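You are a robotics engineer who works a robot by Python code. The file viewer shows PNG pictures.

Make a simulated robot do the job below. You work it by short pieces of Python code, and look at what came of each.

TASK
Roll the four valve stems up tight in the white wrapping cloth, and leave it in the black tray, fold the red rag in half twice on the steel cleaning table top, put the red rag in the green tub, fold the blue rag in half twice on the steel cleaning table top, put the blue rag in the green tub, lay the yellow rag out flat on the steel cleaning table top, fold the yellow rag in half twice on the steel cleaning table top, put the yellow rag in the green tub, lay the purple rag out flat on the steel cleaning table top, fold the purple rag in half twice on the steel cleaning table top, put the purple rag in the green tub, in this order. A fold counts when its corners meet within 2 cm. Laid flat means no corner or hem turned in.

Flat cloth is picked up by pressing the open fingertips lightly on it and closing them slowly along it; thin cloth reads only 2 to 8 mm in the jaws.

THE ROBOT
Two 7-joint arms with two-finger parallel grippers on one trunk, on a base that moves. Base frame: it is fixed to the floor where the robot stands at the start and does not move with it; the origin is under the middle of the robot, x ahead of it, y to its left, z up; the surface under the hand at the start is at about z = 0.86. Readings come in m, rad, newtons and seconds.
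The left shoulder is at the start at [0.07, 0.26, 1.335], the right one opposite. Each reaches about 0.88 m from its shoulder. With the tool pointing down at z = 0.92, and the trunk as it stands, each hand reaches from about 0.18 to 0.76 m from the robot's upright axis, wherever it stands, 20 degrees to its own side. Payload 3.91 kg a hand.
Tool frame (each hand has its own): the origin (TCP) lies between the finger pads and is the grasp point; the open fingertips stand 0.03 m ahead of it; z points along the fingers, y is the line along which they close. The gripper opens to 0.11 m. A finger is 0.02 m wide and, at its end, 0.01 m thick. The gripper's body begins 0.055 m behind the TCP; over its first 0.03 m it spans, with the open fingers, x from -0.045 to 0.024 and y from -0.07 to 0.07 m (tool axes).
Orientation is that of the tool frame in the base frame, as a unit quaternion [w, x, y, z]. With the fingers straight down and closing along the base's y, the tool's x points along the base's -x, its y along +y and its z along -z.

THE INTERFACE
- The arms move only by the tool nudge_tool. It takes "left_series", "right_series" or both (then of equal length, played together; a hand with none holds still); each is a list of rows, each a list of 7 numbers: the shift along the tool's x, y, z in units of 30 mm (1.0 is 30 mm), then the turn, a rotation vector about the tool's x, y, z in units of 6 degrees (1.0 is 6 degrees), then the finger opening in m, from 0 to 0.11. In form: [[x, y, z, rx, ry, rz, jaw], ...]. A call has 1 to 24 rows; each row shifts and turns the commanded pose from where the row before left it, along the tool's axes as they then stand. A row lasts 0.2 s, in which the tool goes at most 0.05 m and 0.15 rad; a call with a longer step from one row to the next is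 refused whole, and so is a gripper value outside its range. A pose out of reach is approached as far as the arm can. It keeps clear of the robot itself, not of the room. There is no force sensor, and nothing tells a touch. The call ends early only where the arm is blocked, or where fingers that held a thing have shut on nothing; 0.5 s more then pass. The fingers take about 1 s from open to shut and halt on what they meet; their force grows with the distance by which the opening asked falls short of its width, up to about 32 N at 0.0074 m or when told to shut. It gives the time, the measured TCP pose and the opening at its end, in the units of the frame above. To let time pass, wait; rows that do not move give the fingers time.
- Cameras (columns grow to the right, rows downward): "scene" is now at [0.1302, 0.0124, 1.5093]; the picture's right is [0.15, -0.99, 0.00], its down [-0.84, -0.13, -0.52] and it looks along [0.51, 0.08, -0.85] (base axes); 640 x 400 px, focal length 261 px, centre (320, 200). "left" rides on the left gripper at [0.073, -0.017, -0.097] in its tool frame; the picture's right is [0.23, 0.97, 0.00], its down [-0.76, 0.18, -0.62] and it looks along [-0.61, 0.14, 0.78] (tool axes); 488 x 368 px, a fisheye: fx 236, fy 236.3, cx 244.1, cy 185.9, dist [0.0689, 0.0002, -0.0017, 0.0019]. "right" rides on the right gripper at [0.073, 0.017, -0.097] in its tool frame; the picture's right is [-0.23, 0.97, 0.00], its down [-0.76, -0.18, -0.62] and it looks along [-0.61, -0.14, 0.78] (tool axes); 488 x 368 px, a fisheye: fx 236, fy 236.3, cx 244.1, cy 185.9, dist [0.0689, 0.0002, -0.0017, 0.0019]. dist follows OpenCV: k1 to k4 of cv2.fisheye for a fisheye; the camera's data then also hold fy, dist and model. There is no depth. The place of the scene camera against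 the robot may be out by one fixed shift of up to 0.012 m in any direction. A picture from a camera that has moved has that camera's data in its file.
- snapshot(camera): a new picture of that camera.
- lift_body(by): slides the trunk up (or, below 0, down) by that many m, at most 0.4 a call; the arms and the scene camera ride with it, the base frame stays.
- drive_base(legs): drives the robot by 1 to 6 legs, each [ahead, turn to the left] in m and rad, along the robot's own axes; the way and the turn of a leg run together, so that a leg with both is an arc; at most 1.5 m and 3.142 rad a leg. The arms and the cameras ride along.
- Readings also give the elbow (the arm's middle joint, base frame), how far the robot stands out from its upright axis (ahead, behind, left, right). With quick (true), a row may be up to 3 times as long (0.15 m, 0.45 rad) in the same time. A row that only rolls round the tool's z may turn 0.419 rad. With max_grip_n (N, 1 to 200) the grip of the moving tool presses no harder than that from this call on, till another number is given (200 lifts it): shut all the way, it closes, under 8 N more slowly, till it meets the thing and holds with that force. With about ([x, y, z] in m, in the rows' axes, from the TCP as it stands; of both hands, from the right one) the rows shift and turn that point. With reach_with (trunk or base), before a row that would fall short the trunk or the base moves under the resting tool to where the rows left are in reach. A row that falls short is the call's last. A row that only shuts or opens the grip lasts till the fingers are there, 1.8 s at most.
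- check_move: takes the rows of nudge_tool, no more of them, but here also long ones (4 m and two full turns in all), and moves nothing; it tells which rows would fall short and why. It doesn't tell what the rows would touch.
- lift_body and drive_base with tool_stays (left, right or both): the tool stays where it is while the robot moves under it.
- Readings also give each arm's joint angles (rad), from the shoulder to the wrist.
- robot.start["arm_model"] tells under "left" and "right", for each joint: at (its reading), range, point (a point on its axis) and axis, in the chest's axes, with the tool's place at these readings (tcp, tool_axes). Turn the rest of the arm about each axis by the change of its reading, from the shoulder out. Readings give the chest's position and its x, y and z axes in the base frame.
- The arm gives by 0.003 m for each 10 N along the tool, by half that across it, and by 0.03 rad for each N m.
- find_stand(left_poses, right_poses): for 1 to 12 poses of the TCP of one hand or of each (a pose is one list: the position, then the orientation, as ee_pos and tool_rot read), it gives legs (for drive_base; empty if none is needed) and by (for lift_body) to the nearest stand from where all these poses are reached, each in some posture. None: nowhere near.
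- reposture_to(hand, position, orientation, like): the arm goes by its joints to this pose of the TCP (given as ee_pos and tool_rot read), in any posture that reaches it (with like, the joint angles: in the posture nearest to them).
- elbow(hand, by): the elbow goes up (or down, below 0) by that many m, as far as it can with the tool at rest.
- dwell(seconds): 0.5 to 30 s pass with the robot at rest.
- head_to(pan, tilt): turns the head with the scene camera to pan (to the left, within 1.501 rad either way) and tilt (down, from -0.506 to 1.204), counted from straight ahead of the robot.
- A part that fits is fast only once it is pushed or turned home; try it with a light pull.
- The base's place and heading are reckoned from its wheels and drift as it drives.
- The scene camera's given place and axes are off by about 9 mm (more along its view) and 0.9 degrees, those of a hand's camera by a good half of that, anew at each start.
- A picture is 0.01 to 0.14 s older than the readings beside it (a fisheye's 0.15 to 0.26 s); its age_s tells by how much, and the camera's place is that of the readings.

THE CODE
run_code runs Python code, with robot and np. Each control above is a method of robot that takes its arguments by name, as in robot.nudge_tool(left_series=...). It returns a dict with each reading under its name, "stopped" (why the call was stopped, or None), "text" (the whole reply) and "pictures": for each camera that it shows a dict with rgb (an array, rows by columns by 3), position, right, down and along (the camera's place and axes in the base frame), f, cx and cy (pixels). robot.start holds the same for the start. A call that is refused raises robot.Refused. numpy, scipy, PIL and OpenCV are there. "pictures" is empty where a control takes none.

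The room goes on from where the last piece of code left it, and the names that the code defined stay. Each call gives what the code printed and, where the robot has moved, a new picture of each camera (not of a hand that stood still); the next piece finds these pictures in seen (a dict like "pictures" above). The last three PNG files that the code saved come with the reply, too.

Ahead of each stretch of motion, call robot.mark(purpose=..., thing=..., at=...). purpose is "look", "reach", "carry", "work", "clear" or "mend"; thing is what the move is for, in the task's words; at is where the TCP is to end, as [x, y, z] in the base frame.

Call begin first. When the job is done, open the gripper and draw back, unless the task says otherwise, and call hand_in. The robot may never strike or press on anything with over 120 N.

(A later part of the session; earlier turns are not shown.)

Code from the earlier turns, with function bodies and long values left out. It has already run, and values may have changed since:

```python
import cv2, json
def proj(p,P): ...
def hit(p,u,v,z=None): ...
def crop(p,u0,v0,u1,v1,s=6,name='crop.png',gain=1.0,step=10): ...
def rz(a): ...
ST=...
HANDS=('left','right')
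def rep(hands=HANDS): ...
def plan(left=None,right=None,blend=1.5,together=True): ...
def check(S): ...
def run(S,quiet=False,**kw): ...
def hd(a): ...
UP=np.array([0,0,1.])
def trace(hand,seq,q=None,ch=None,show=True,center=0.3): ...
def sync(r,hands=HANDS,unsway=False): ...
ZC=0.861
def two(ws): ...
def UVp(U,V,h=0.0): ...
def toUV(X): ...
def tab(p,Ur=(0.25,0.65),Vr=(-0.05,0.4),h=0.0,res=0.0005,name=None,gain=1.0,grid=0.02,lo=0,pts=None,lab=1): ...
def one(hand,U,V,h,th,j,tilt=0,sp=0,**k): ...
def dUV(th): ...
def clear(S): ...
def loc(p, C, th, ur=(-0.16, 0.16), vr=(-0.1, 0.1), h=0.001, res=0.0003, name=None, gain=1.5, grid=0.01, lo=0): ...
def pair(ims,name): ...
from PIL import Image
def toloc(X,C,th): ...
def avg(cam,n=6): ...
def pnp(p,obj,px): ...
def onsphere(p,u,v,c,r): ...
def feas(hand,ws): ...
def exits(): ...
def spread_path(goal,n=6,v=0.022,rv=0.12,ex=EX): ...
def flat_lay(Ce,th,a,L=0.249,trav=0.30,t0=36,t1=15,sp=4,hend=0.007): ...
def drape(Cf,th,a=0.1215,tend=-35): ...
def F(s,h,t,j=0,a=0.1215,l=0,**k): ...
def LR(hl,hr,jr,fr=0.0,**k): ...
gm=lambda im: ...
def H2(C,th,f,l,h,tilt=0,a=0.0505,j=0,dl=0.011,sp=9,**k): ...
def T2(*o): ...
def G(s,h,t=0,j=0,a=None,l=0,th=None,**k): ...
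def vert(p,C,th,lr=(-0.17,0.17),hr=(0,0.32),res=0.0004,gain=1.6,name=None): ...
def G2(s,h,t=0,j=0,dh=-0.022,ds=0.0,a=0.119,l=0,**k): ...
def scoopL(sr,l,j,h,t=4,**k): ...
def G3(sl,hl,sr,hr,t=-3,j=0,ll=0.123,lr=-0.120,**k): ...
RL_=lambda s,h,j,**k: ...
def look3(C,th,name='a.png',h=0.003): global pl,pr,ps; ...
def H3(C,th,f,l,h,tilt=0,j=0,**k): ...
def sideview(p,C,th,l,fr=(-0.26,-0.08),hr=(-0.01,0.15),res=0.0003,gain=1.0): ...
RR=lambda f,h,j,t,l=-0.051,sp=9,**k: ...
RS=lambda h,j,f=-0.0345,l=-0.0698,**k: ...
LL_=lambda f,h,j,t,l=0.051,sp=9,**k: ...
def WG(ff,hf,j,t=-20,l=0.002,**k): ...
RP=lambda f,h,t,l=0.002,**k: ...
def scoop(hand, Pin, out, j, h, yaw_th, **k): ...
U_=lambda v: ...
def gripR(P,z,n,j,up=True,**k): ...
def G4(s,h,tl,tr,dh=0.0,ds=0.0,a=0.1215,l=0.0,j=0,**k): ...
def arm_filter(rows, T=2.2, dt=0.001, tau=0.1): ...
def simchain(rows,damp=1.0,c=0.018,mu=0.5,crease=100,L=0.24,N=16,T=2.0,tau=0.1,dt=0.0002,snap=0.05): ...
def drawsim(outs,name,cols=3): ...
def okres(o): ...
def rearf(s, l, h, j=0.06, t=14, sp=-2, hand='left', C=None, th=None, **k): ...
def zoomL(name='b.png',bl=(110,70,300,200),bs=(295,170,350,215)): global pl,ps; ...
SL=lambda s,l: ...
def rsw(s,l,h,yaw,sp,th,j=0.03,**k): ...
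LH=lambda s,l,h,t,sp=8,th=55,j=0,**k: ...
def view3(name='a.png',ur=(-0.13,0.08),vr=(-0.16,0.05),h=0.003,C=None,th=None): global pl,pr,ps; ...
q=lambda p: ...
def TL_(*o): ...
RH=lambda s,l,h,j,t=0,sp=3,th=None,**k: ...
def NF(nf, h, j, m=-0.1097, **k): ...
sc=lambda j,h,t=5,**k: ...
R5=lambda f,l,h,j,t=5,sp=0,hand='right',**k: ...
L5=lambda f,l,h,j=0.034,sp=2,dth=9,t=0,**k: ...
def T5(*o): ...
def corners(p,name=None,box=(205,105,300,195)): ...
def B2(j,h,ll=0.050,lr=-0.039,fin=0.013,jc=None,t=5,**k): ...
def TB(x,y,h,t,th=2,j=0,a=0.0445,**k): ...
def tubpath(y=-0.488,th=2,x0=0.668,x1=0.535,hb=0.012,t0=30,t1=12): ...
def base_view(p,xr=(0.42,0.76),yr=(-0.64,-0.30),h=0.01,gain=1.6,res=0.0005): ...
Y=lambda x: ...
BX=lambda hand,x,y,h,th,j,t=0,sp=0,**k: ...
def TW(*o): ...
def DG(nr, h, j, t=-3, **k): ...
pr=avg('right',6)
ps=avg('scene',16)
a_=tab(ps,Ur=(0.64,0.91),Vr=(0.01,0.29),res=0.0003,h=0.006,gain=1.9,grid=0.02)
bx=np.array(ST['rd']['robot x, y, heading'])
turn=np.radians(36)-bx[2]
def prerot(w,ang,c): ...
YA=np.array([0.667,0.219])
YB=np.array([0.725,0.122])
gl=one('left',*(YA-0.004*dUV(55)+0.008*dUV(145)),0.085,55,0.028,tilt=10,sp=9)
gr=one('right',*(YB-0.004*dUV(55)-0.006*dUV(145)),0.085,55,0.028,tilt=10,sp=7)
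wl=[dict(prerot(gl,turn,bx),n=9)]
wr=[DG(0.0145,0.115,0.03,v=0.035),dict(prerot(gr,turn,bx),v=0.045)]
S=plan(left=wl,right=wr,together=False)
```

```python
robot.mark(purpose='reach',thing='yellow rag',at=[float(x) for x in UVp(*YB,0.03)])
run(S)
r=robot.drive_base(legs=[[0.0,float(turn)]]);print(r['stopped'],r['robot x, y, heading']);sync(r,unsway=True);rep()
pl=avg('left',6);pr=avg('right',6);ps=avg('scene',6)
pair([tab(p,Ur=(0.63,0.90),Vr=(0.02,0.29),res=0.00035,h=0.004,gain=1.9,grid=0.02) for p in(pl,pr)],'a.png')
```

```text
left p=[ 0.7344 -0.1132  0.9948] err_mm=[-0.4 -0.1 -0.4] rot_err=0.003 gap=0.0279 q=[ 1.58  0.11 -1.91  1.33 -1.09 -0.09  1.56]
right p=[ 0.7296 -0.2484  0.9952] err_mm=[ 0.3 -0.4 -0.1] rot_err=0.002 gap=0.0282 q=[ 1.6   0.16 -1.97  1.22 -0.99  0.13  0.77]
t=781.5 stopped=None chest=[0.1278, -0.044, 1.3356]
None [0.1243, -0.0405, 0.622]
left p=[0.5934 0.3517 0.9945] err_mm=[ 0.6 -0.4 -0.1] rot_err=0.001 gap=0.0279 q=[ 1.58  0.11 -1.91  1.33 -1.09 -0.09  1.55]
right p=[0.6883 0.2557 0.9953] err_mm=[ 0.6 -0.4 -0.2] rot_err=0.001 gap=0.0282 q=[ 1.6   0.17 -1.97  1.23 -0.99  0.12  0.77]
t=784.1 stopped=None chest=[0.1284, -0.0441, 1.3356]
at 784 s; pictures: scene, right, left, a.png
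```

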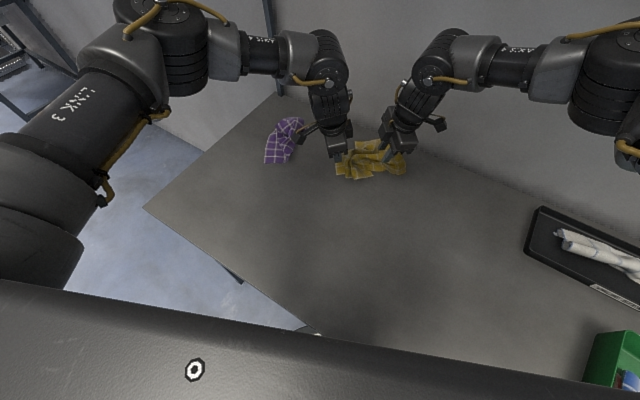

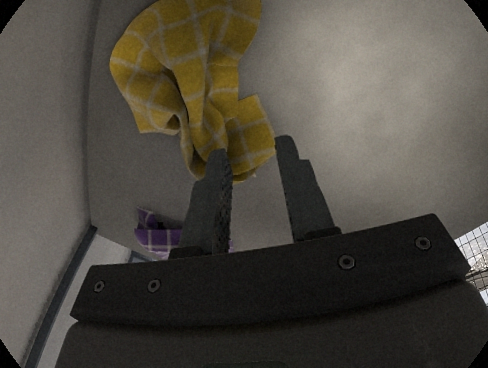

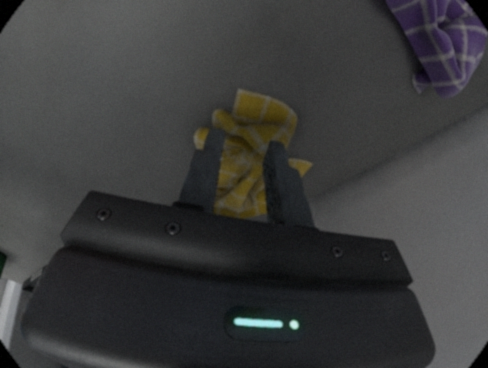

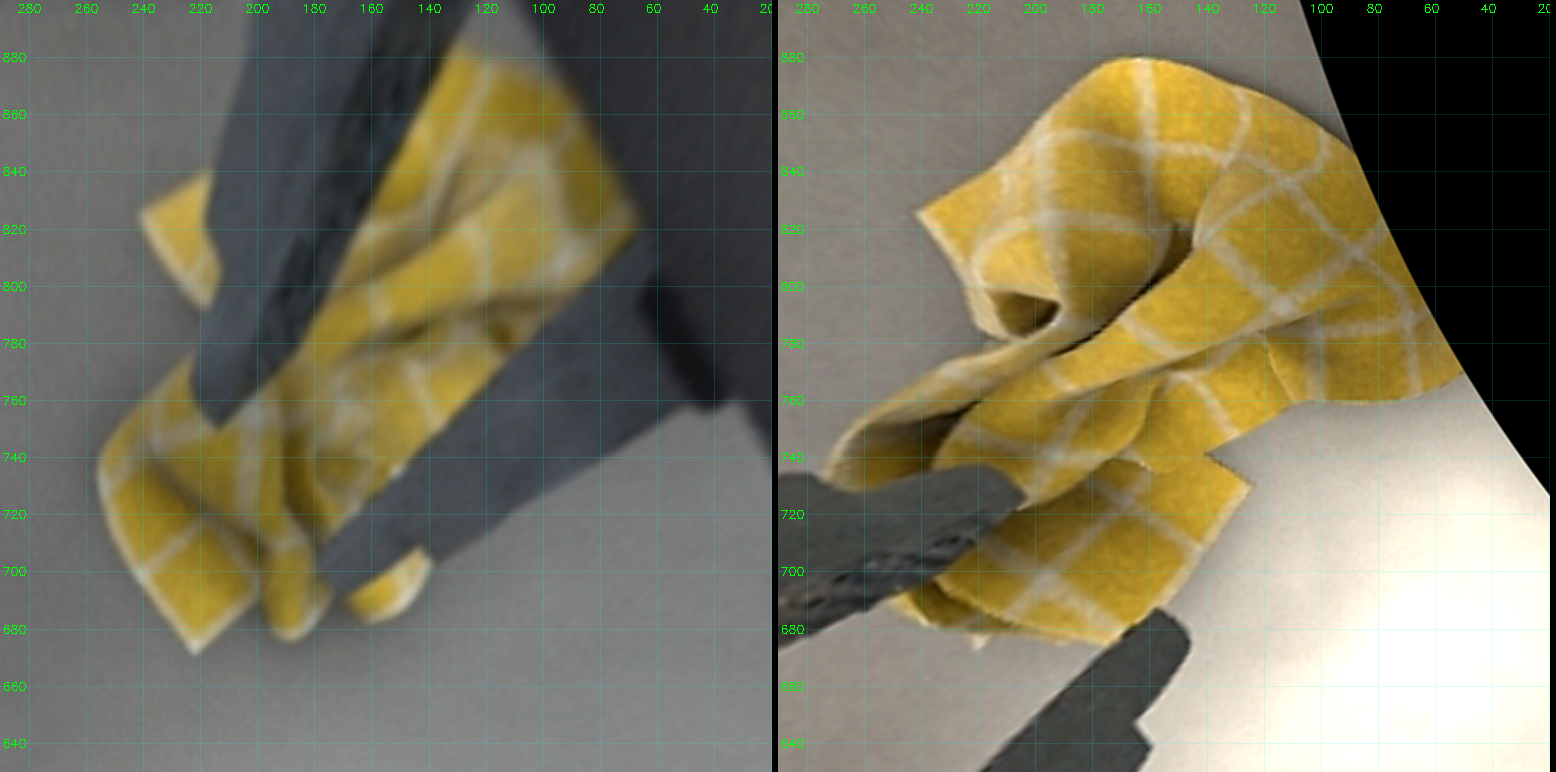

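```python
PA=np.array([0.671,0.222])+0.007*np.array([0.707,-0.707])+0.0145*dUV(55)
PB=np.array([0.731,0.125])+0.008*dUV(156)+0.0145*dUV(66)
def YG(j,h,jc=None,sp=4,t=3,**k):
    a_=scoop('left',PA,55+180,j,h-0.0005,55,tilt=t,sp=sp,**k);b_=scoop('right',PB,66+180,j,h,66,tilt=t,sp=sp,**k)
    if jc is not None: a_['j']=b_['j']=jc
    return a_,b_
for sp in(3,5,7):
    S=plan(**two([YG(0.026,0.035,sp=sp,v=0.025),YG(0.026,0.0,sp=sp,v=0.015)]));print(sp,clear(S).min(),check(S)[:80],trace('left',S['left'],show=False)[-1],trace('right',S['right'],show=False)[-1])
```

```text
3 0.008 every row is in reach [ 1.3448 -0.1558 -1.9797  0.6192 -1.0997  0.1323  1.2013  0.0217  0.    ] [ 1.3878 -0.1469 -2.2022  0.6108 -0.9729  0.3907  0.4104  0.0266  0.    ]
5 0.013 every row is in reach [ 1.3271 -0.1039 -1.875   0.6746 -1.1074  0.0449  1.1676  0.0255  0.    ] [ 1.391  -0.1382 -2.2255  0.6109 -0.9403  0.4422  0.4201  0.0264  0.    ]
7 0.018 every row is in reach [ 1.3131 -0.0578 -1.8091  0.7335 -1.0992 -0.0099  1.1538  0.0252  0.    ] [ 1.3931 -0.1304 -2.2496  0.6088 -0.9059  0.4943  0.4311  0.026   0.    ]
at 784 s; pictures: scene
```

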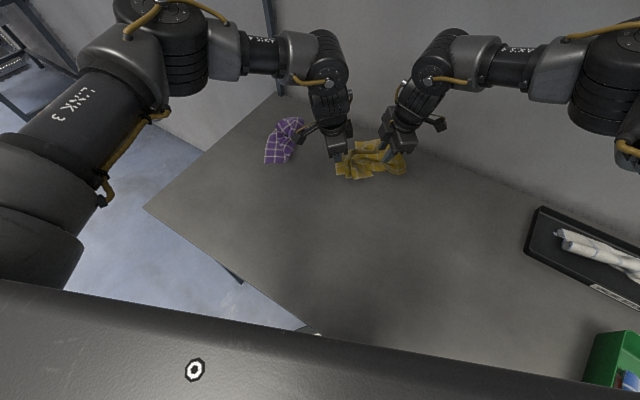

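```python
def YG(j,h,jc=None,sp=5,t=3,**k):
    a_=scoop('left',PA,58+180,j,h-0.0005,58,tilt=t,sp=sp,**k);b_=scoop('right',PB,60+180,j,h,60,tilt=t,sp=sp,**k)
    if jc is not None: a_['j']=b_['j']=jc
    return a_,b_
robot.mark(purpose='reach',thing='yellow rag',at=[float(x) for x in UVp(*PB,0.03)])
r=robot.lift_body(by=-0.055);sync(r,unsway=True);rep()
S=plan(**two([YG(0.026,0.028,v=0.02)]));print(clear(S).min(),check(S)[:80],trace('left',S['left'],show=False)[-1],trace('right',S['right'],show=False)[-1])
assert clear(S).min()>0.014
run(S);pl=avg('left',6);pr=avg('right',6)
pair([loc(pl,PA,58,ur=(-0.05,0.05),vr=(-0.05,0.04),res=0.00015,h=0.002,gain=2.0),loc(pr,PB,60,ur=(-0.05,0.05),vr=(-0.04,0.05),res=0.00015,h=0.002,gain=2.0)],'a.png')
```

```text
left p=[0.5934 0.3519 0.9404] err_mm=[-0.1  0.   0.1] rot_err=0.000 gap=0.0279 q=[ 1.57  0.11 -1.9   1.32 -1.09 -0.09  1.55]
right p=[0.6882 0.2556 0.9406] err_mm=[-0.1  0.   0.1] rot_err=0.000 gap=0.0282 q=[ 1.6   0.16 -1.97  1.22 -0.99  0.12  0.77]
t=785.5 stopped=None chest=[0.1275, -0.0436, 1.2816]
0.019 every row is in reach [ 1.5259 -0.0407 -1.9496  0.9516 -1.1388  0.1385  1.4353  0.0604  0.    ] [ 1.5495 -0.0338 -2.0582  0.871  -1.078   0.3356  0.5691  0.0523  0.    ]
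left p=[0.6141 0.3535 0.9179] err_mm=[-0.3 -0.3 -0.4] rot_err=0.005 gap=0.0279 q=[ 1.52 -0.04 -1.94  0.96 -1.14  0.13  1.44]
right p=[0.6825 0.2771 0.9187] err_mm=[-0.1  0.3 -0.1] rot_err=0.006 gap=0.0252 q=[ 1.56 -0.03 -2.08  0.9  -1.05  0.34  0.6 ]
t=786.8 stopped=None chest=[0.1279, -0.0435, 1.2816]
at 787 s; pictures: scene, right, left, a.png
```

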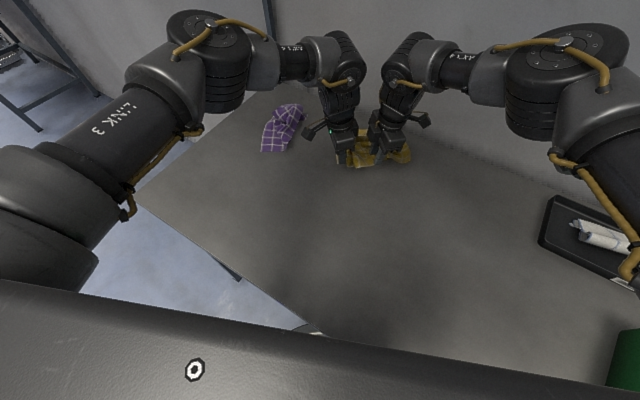

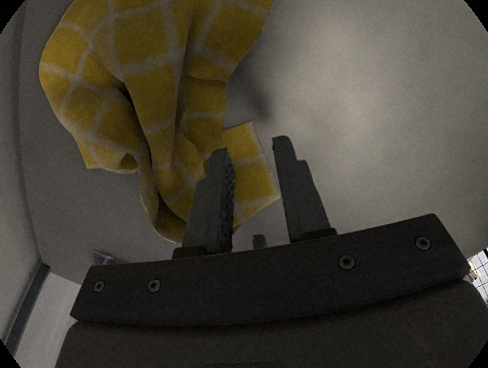

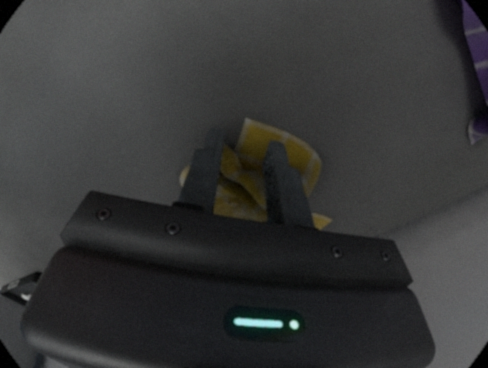

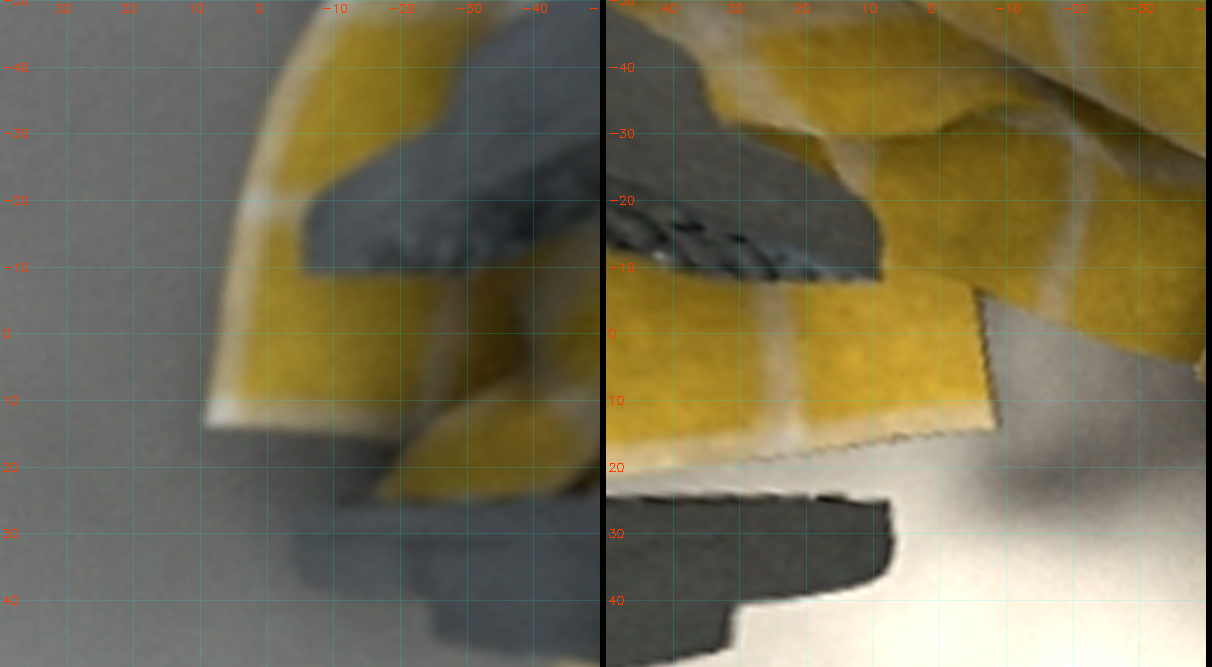

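```python
PA=PA+0.0025*dUV(148);PB=PB-0.0005*dUV(150)
def closing(F,js,hs,hend):
    return [F(j,h) for j,h in zip(js,hs)]+[F(0.003,hend,jc=0.0),F(0.003,hend+0.0003,jc=0.0),F(0.003,hend+0.0004,jc=0.0)]
def addrows(S,ex):
    for i,h in enumerate(('left','right')): S[h]+=[(w[i]['p'],w[i]['R'],w[i]['j']) for w in ex]
S=plan(**two([YG(0.025,0.006,v=0.012),YG(0.025,-0.0002,v=0.005)]),blend=1.0)
addrows(S,[YG(j,h) for j,h in((0.021,-0.0004),(0.017,-0.0006),(0.013,-0.0007),(0.009,-0.0007))])
run(S);pl=avg('left',4);pr=avg('right',4)
pair([crop(q(pl),200,100,310,190,s=7,name=None),crop(q(pr),200,100,310,190,s=7,name=None)],'a.png')
```

```text
left p=[0.6152 0.3606 0.8914] err_mm=[-1.6 -1.7  1.8] rot_err=0.005 gap=0.0092 q=[ 1.47 -0.06 -1.98  0.86 -1.11  0.15  1.38]
right p=[0.6864 0.2832 0.892 ] err_mm=[-0.9 -0.7  1.9] rot_err=0.006 gap=0.0088 q=[ 1.5  -0.09 -2.13  0.75 -1.02  0.39  0.55]
t=789.0 stopped=None chest=[0.1267, -0.0445, 1.2816]
at 789 s; pictures: scene, right, left, a.png
```

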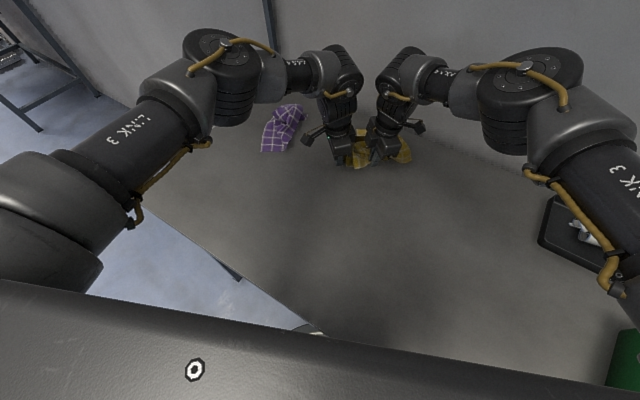

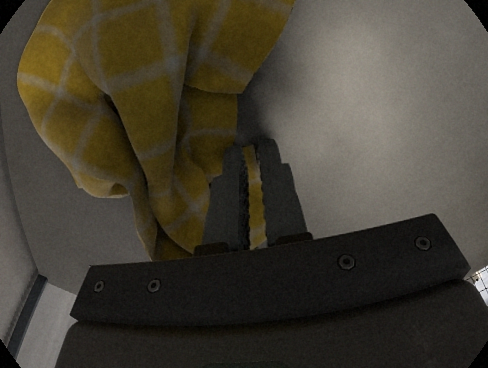

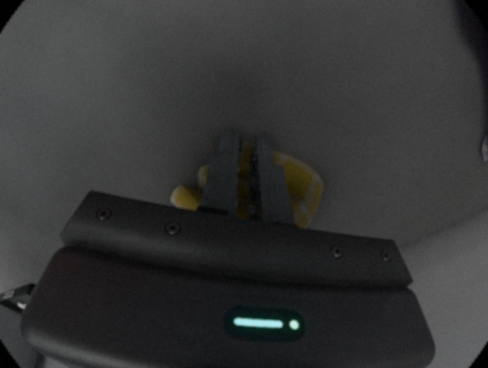

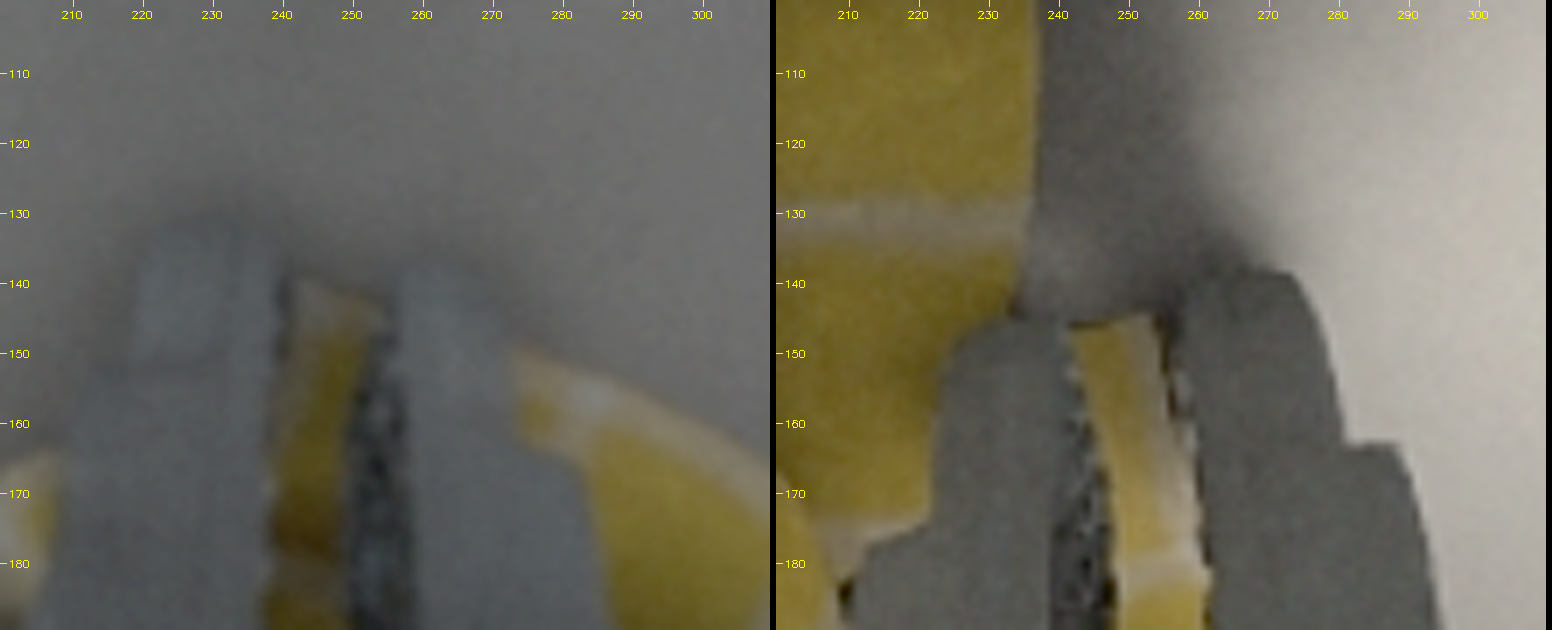

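```python
pair([loc(pl,PA,58,ur=(-0.04,0.05),vr=(-0.05,0.03),res=0.00015,h=0.002,gain=2.6),loc(pr,PB,60,ur=(-0.04,0.05),vr=(-0.03,0.05),res=0.00015,h=0.002,gain=2.6)],'a.png')
```

```text
at 789 s; pictures: a.png
```

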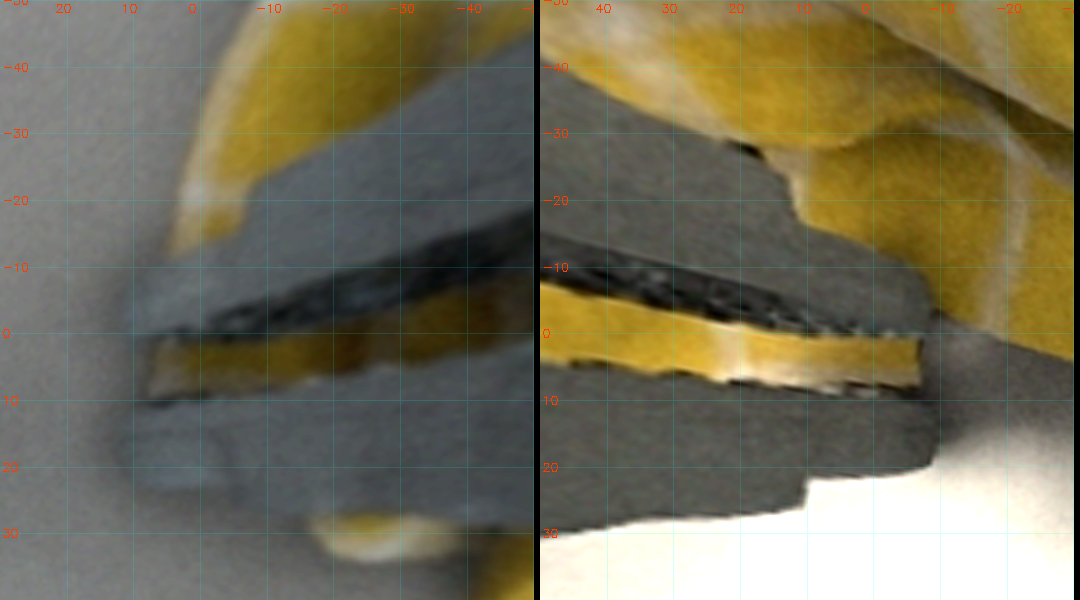

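```python
S={'left':[],'right':[]};addrows(S,[YG(0.005,-0.0008,t=2),YG(0.002,-0.0006,jc=0.0,t=2),YG(0.002,-0.0003,jc=0.0,t=2),YG(0.002,-0.0002,jc=0.0,t=2)]);run(S)
g_=[ST['rd'][h+'_finger_gap'] for h in HANDS]
if min(g_)>0.001:
    run(plan(**two([YG(0.002,0.01,jc=0,v=0.008),YG(0.002,0.035,jc=0,sp=7,t=6,v=0.015)])))
pl=avg('left',4);pr=avg('right',4)
pair([crop(q(pl),180,80,330,200,s=5.5,name=None),crop(q(pr),170,80,320,200,s=5.5,name=None)],'a.png')
```

```text
left p=[0.618  0.3648 0.8918] err_mm=[-0.9 -0.9  1.6] rot_err=0.006 gap=0.0000 q=[ 1.47 -0.08 -1.99  0.8  -1.11  0.2   1.34]
right p=[0.6887 0.2872 0.8923] err_mm=[-0.6 -0.2  1.6] rot_err=0.004 gap=0.0017 q=[ 1.48 -0.15 -2.2   0.63 -1.03  0.49  0.51]
t=789.9 stopped=None chest=[0.1267, -0.0442, 1.2815]
at 790 s; pictures: scene, right, left, a.png
```

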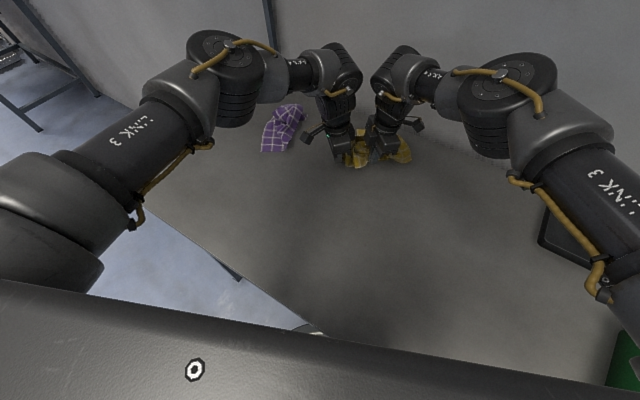

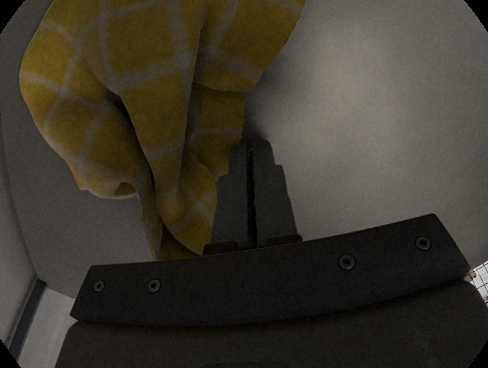

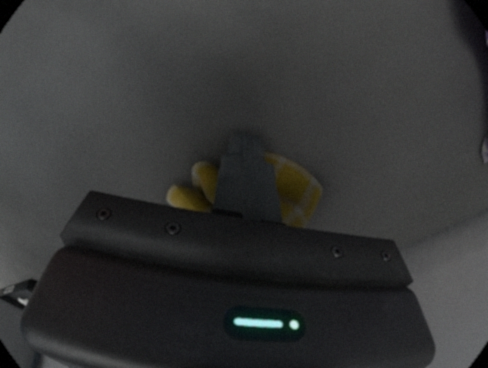

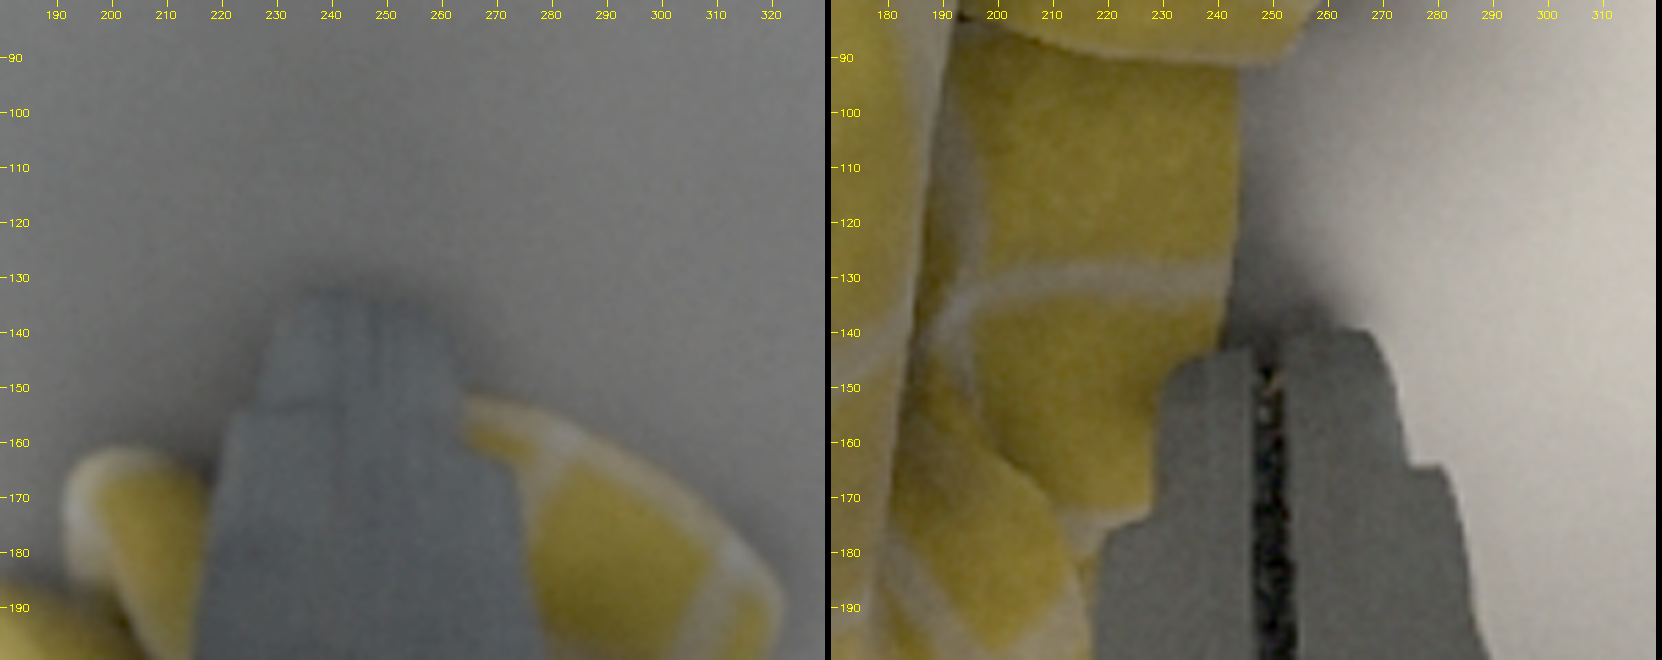

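```python
pl=avg('left',4);pr=avg('right',4);ps=avg('scene',4)
pair([gm(cv2.resize(pl['rgb'],None,fx=1.6,fy=1.6,interpolation=cv2.INTER_CUBIC)),gm(cv2.resize(pr['rgb'],None,fx=1.6,fy=1.6,interpolation=cv2.INTER_CUBIC))],'a.png')
Image.fromarray(gm(cv2.resize(ps['rgb'],None,fx=2,fy=2,interpolation=cv2.INTER_CUBIC))).save('b.png')
pair([tab(q(p),Ur=(0.6,0.88),Vr=(0.05,0.33),h=0.002,res=0.0005) for p in (pl,pr,ps)],'c.png')
```

```text
at 790 s; pictures: a.png, b.png, c.png
```

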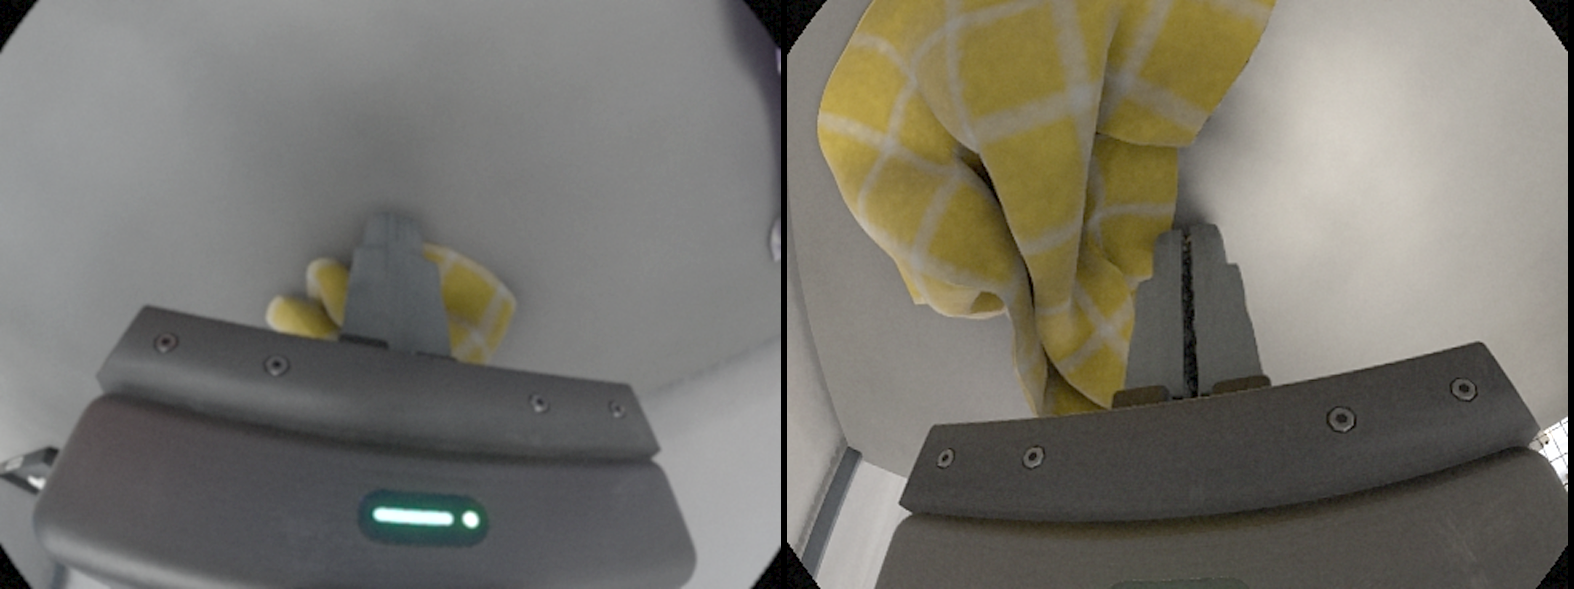

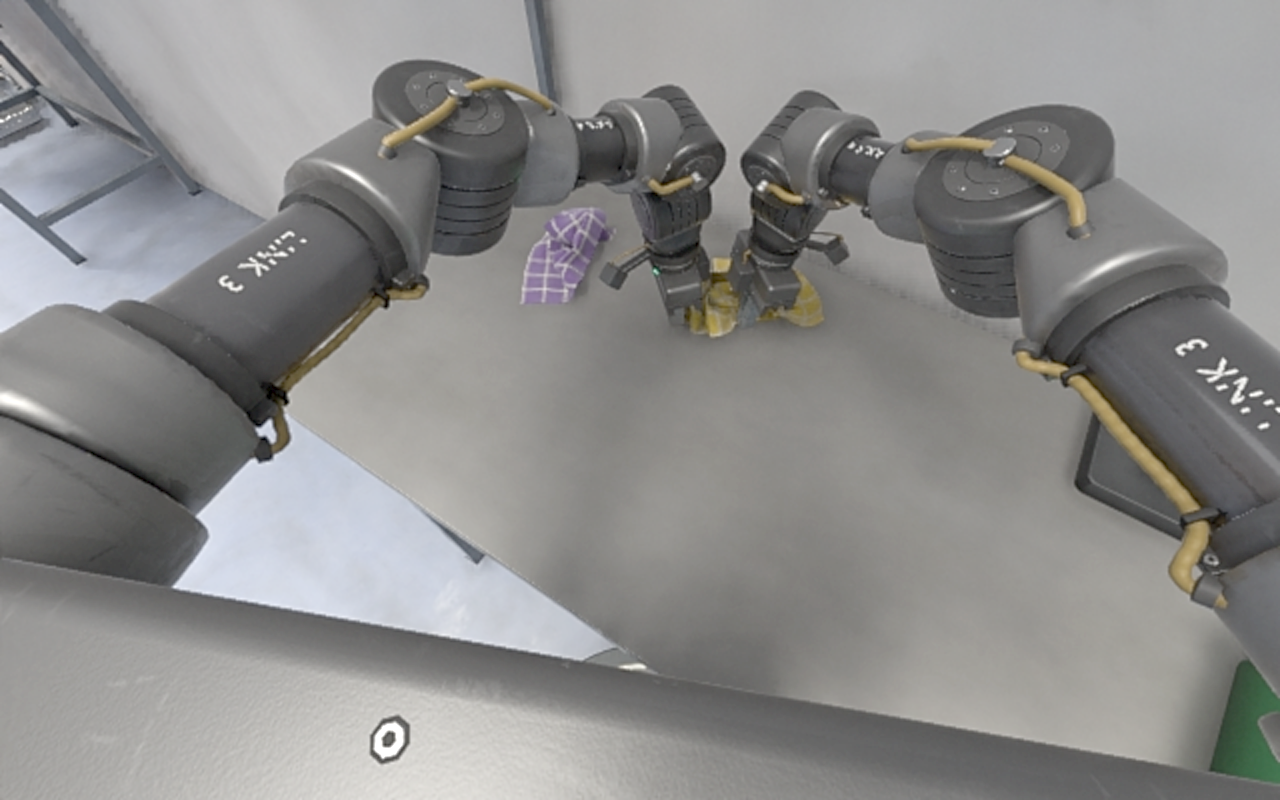

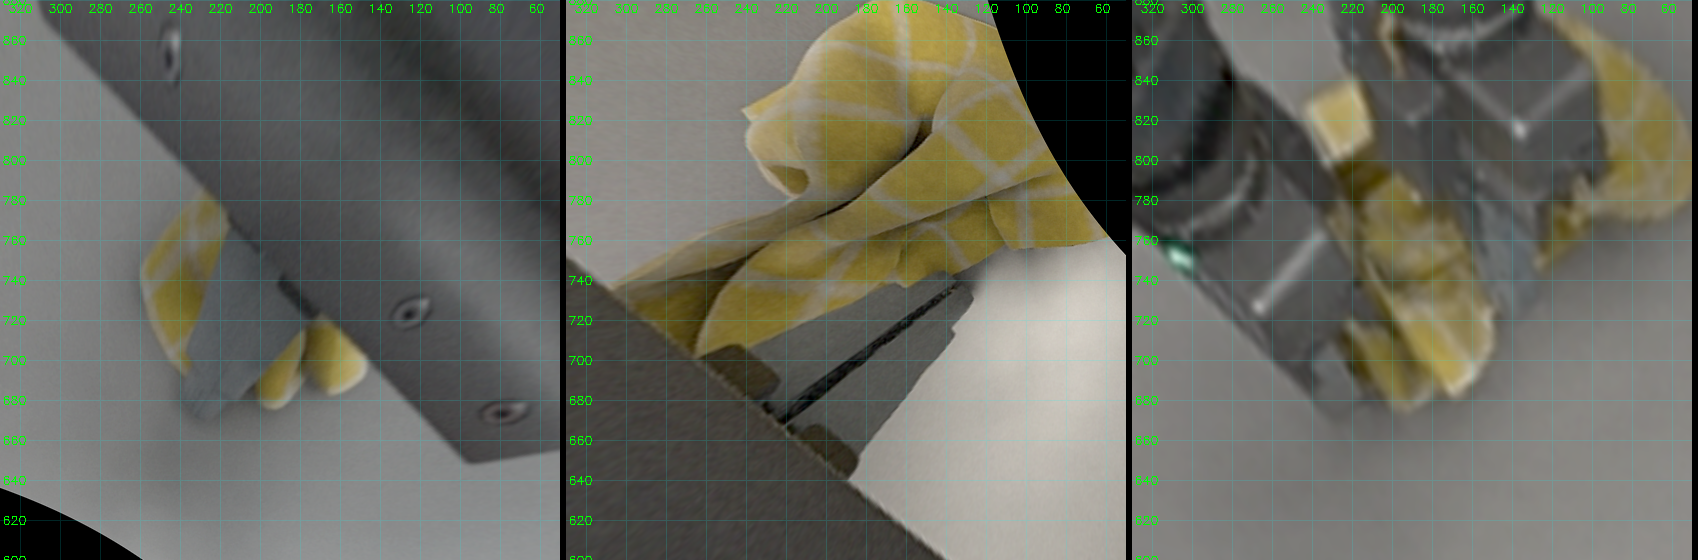

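```python
pair([crop(q(pl),190,110,330,230,s=6,name=None),crop(q(pr),190,80,330,230,s=6,name=None)],'a.png')
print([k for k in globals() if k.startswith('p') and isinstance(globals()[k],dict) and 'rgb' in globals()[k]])
print(PA,PB)
print(toUV(ST['cmd']['left'][0]+ST['cmd']['left'][1]@[0,0,.03]),toUV(ST['cmd']['right'][0]+ST['cmd']['right'][1]@[0,0,.03]))
```

```text
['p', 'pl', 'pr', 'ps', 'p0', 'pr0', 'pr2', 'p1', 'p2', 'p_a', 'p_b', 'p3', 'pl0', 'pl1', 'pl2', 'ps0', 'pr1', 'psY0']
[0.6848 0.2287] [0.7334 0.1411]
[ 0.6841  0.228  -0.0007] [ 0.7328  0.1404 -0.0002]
at 790 s; pictures: a.png
```

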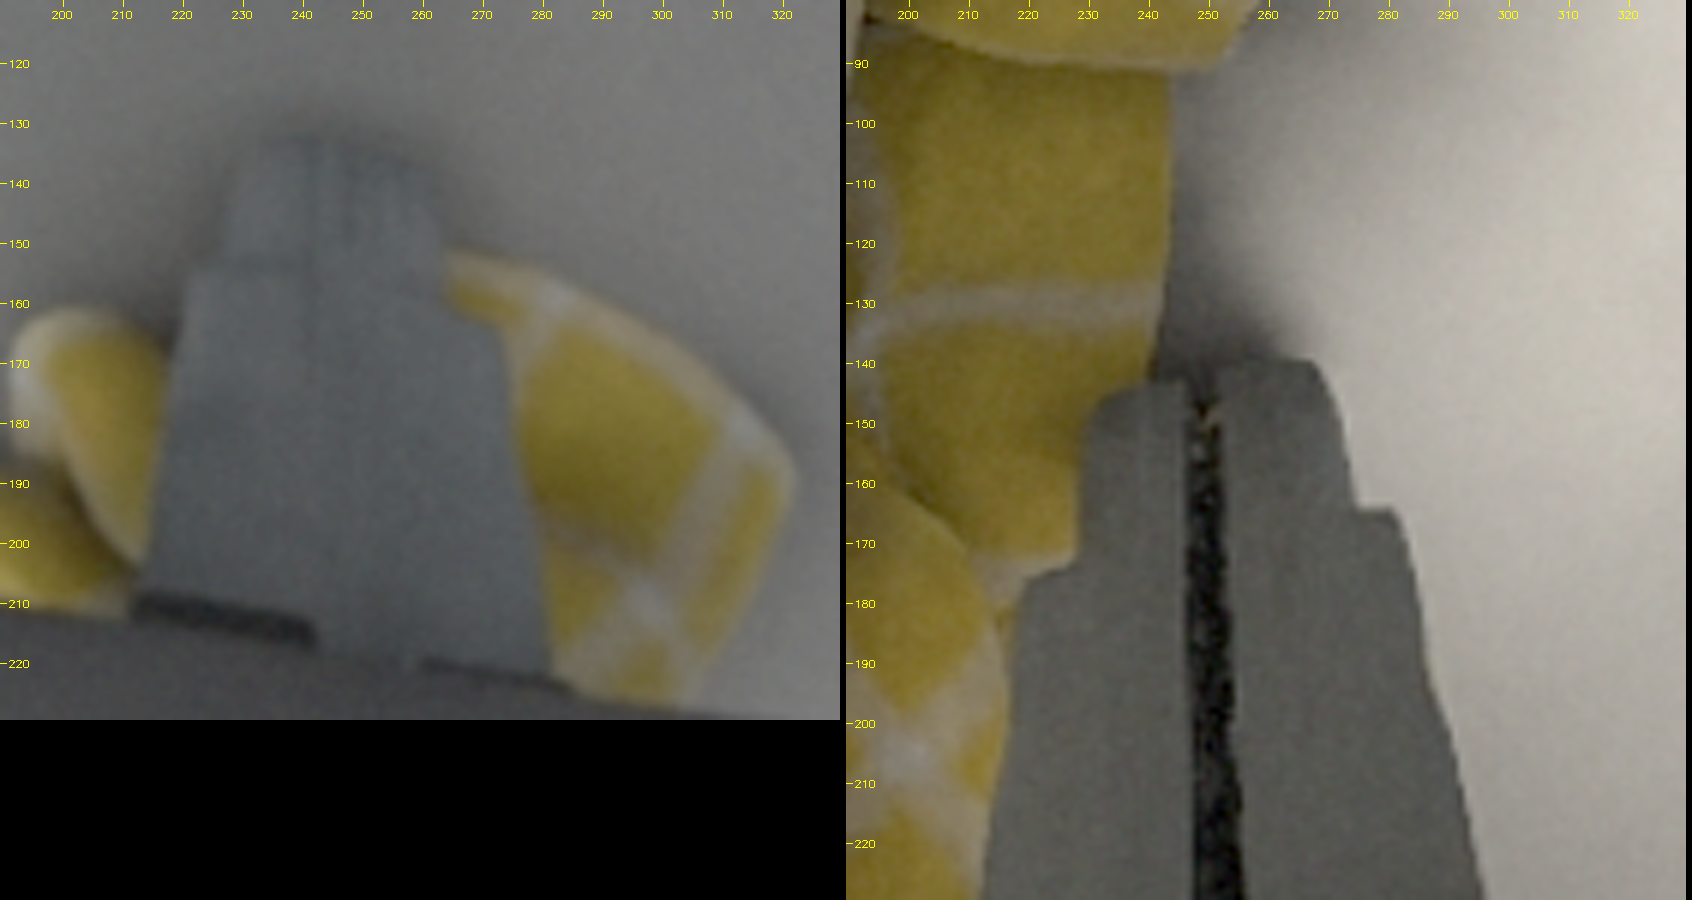

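```python
w1=scoop('left',PA,238,0.002,0.008,58,tilt=2,sp=5,v=0.01);w1['j']=0
w2=one('left',0.684,0.230,0.028,58,0.04,tilt=1,sp=4,v=0.012)
S=plan(left=[w1,w2]);print(check(S),clear(S))
robot.mark(purpose='mend',thing='yellow rag',at=list(w2['p']))
run(S)
pl=avg('left',4);pr=avg('right',4);ps=avg('scene',4)
pair([gm(cv2.resize(pl['rgb'],None,fx=1.6,fy=1.6,interpolation=cv2.INTER_CUBIC)),crop(q(pl),170,80,330,230,s=6,name=None)],'a.png')
pair([tab(q(p),Ur=(0.64,0.80),Vr=(0.14,0.29),h=0.002,res=0.00025,grid=0.01,lab=2) for p in (pl,ps)],'c.png')
```

```text
every row is in reach [0.021 0.022 0.026 0.023 0.022]
left p=[0.6189 0.3674 0.9187] err_mm=[-0.3 -0.5 -0.2] rot_err=0.008 gap=0.0398 q=[ 1.52 -0.08 -1.97  0.81 -1.16  0.23  1.34]
t=791.2 stopped=None chest=[0.1273, -0.044, 1.2815]
at 791 s; pictures: scene, left, a.png, c.png
```

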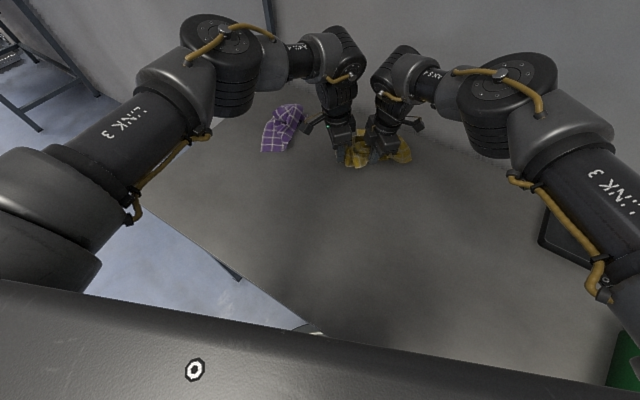

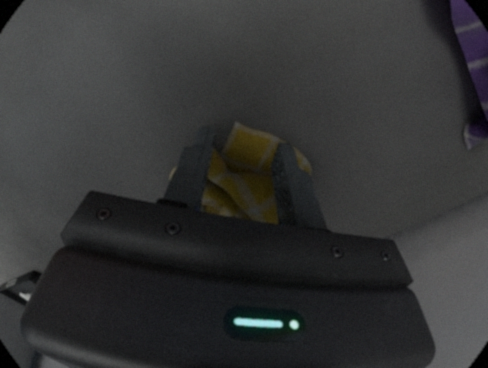

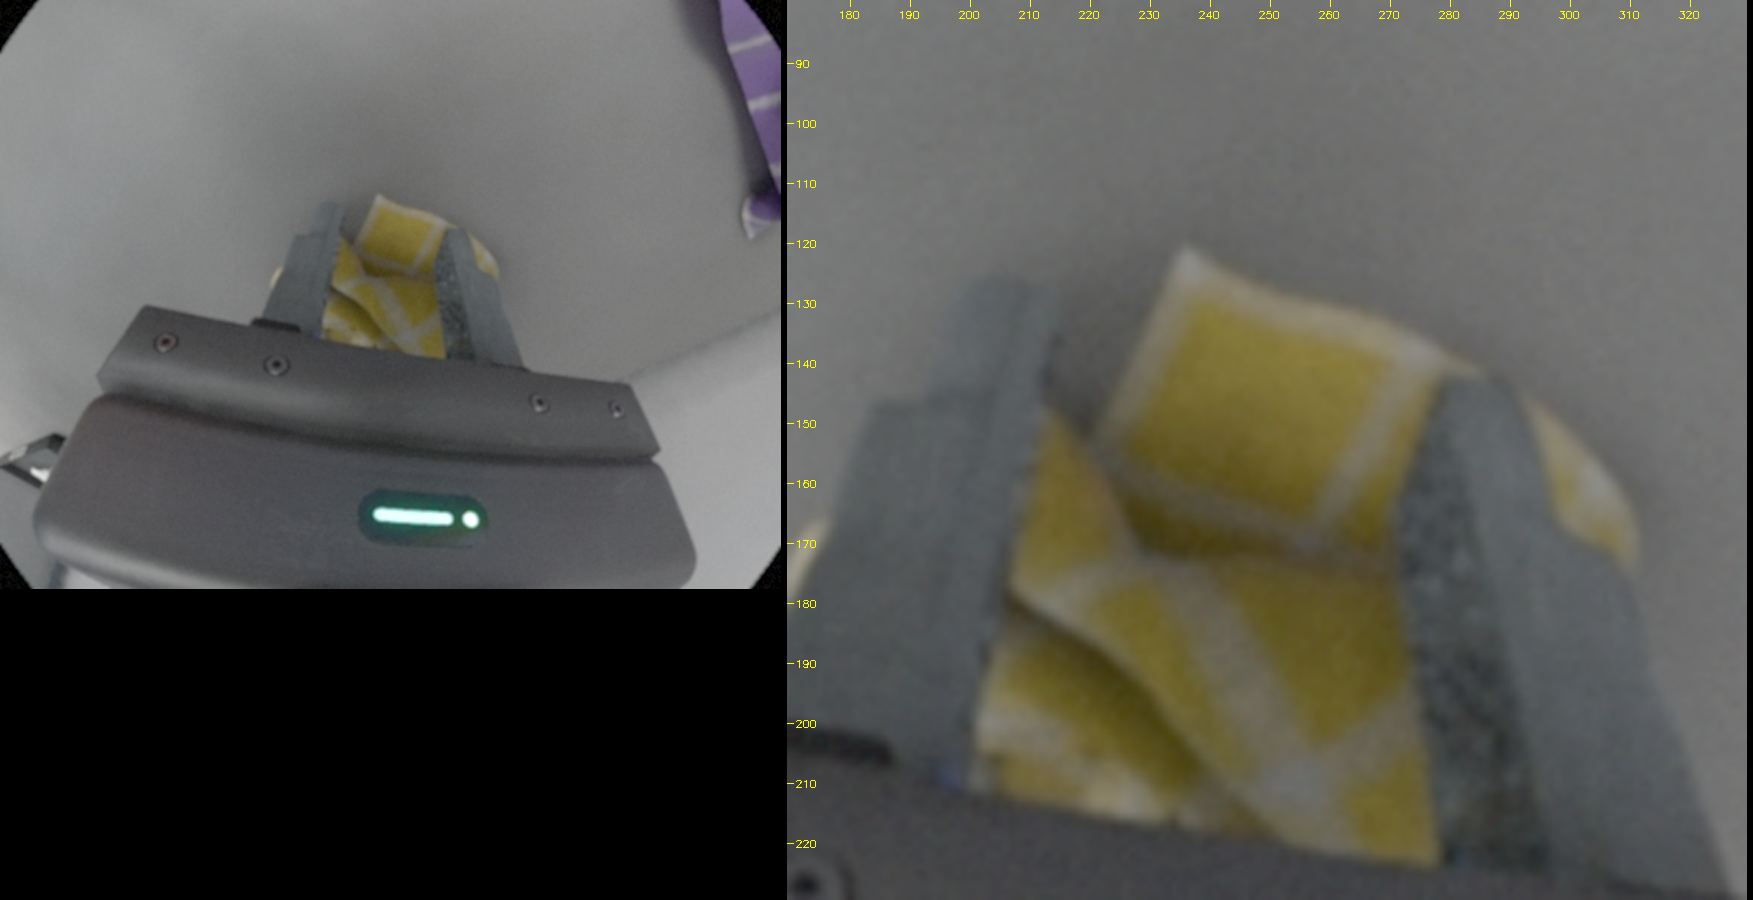

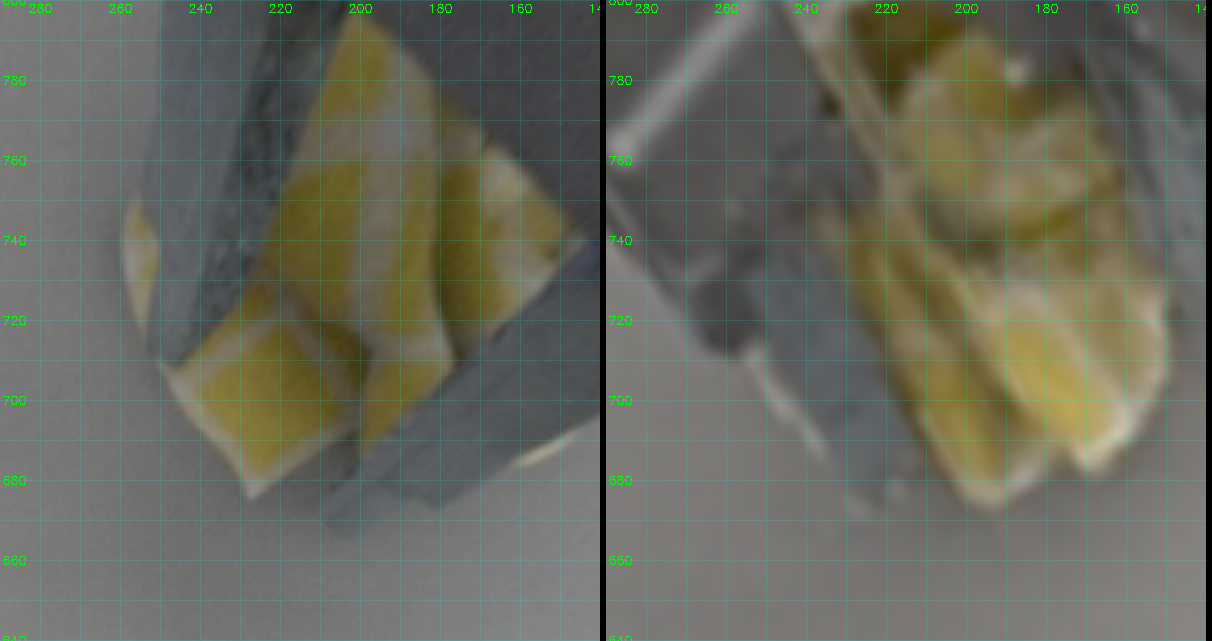

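```python
Ac=np.array([0.675,0.227]);PA=Ac+0.0175*dUV(45)-0.009*dUV(135);print(PA)
def YA(j,h,jc=None,sp=1.5,t=1,**k):
    w=scoop('left',PA,45+180,j,h,45,tilt=t,sp=sp,**k)
    if jc is not None: w['j']=jc
    return w
YB=lambda h,sp,t=2,**k:dict(scoop('right',PB,240,0.002,h,60,tilt=t,sp=sp,**k),j=0.0)
wl=[YA(0.036,0.012,v=0.012),YA(0.036,-0.0013,v=0.008)]
S=plan(left=wl);print(check(S),clear(S))
S=plan(left=wl,right=[YB(0.004,9),YB(0.004,9)]);print(check(S),clear(S))
R=wl[1]['R'];print(R)
for sy in(-1,1):
  for sx in (-1,1):
    P=wl[1]['p']+R@[sx*0.01,sy*0.018,0.03];print(sy,sx,np.round(toloc(P,Ac,45)*1000,1))
```

```text
[0.6946 0.229 ]
every row is in reach [0.022 0.015 0.009 0.009 0.01 ]
every row is in reach [0.023 0.014 0.011 0.014 0.016]
[[-0.7065  0.707   0.0308]
 [ 0.7072  0.707  -0.0062]
 [-0.0262  0.0175 -0.9995]]
-1 -1 [-18.5 -19.   -1.4]
-1 1 [-18.5   1.   -1.9]
1 -1 [ 17.5 -19.   -0.7]
1 1 [17.5  1.  -1.2]
at 791 s; pictures: scene
```

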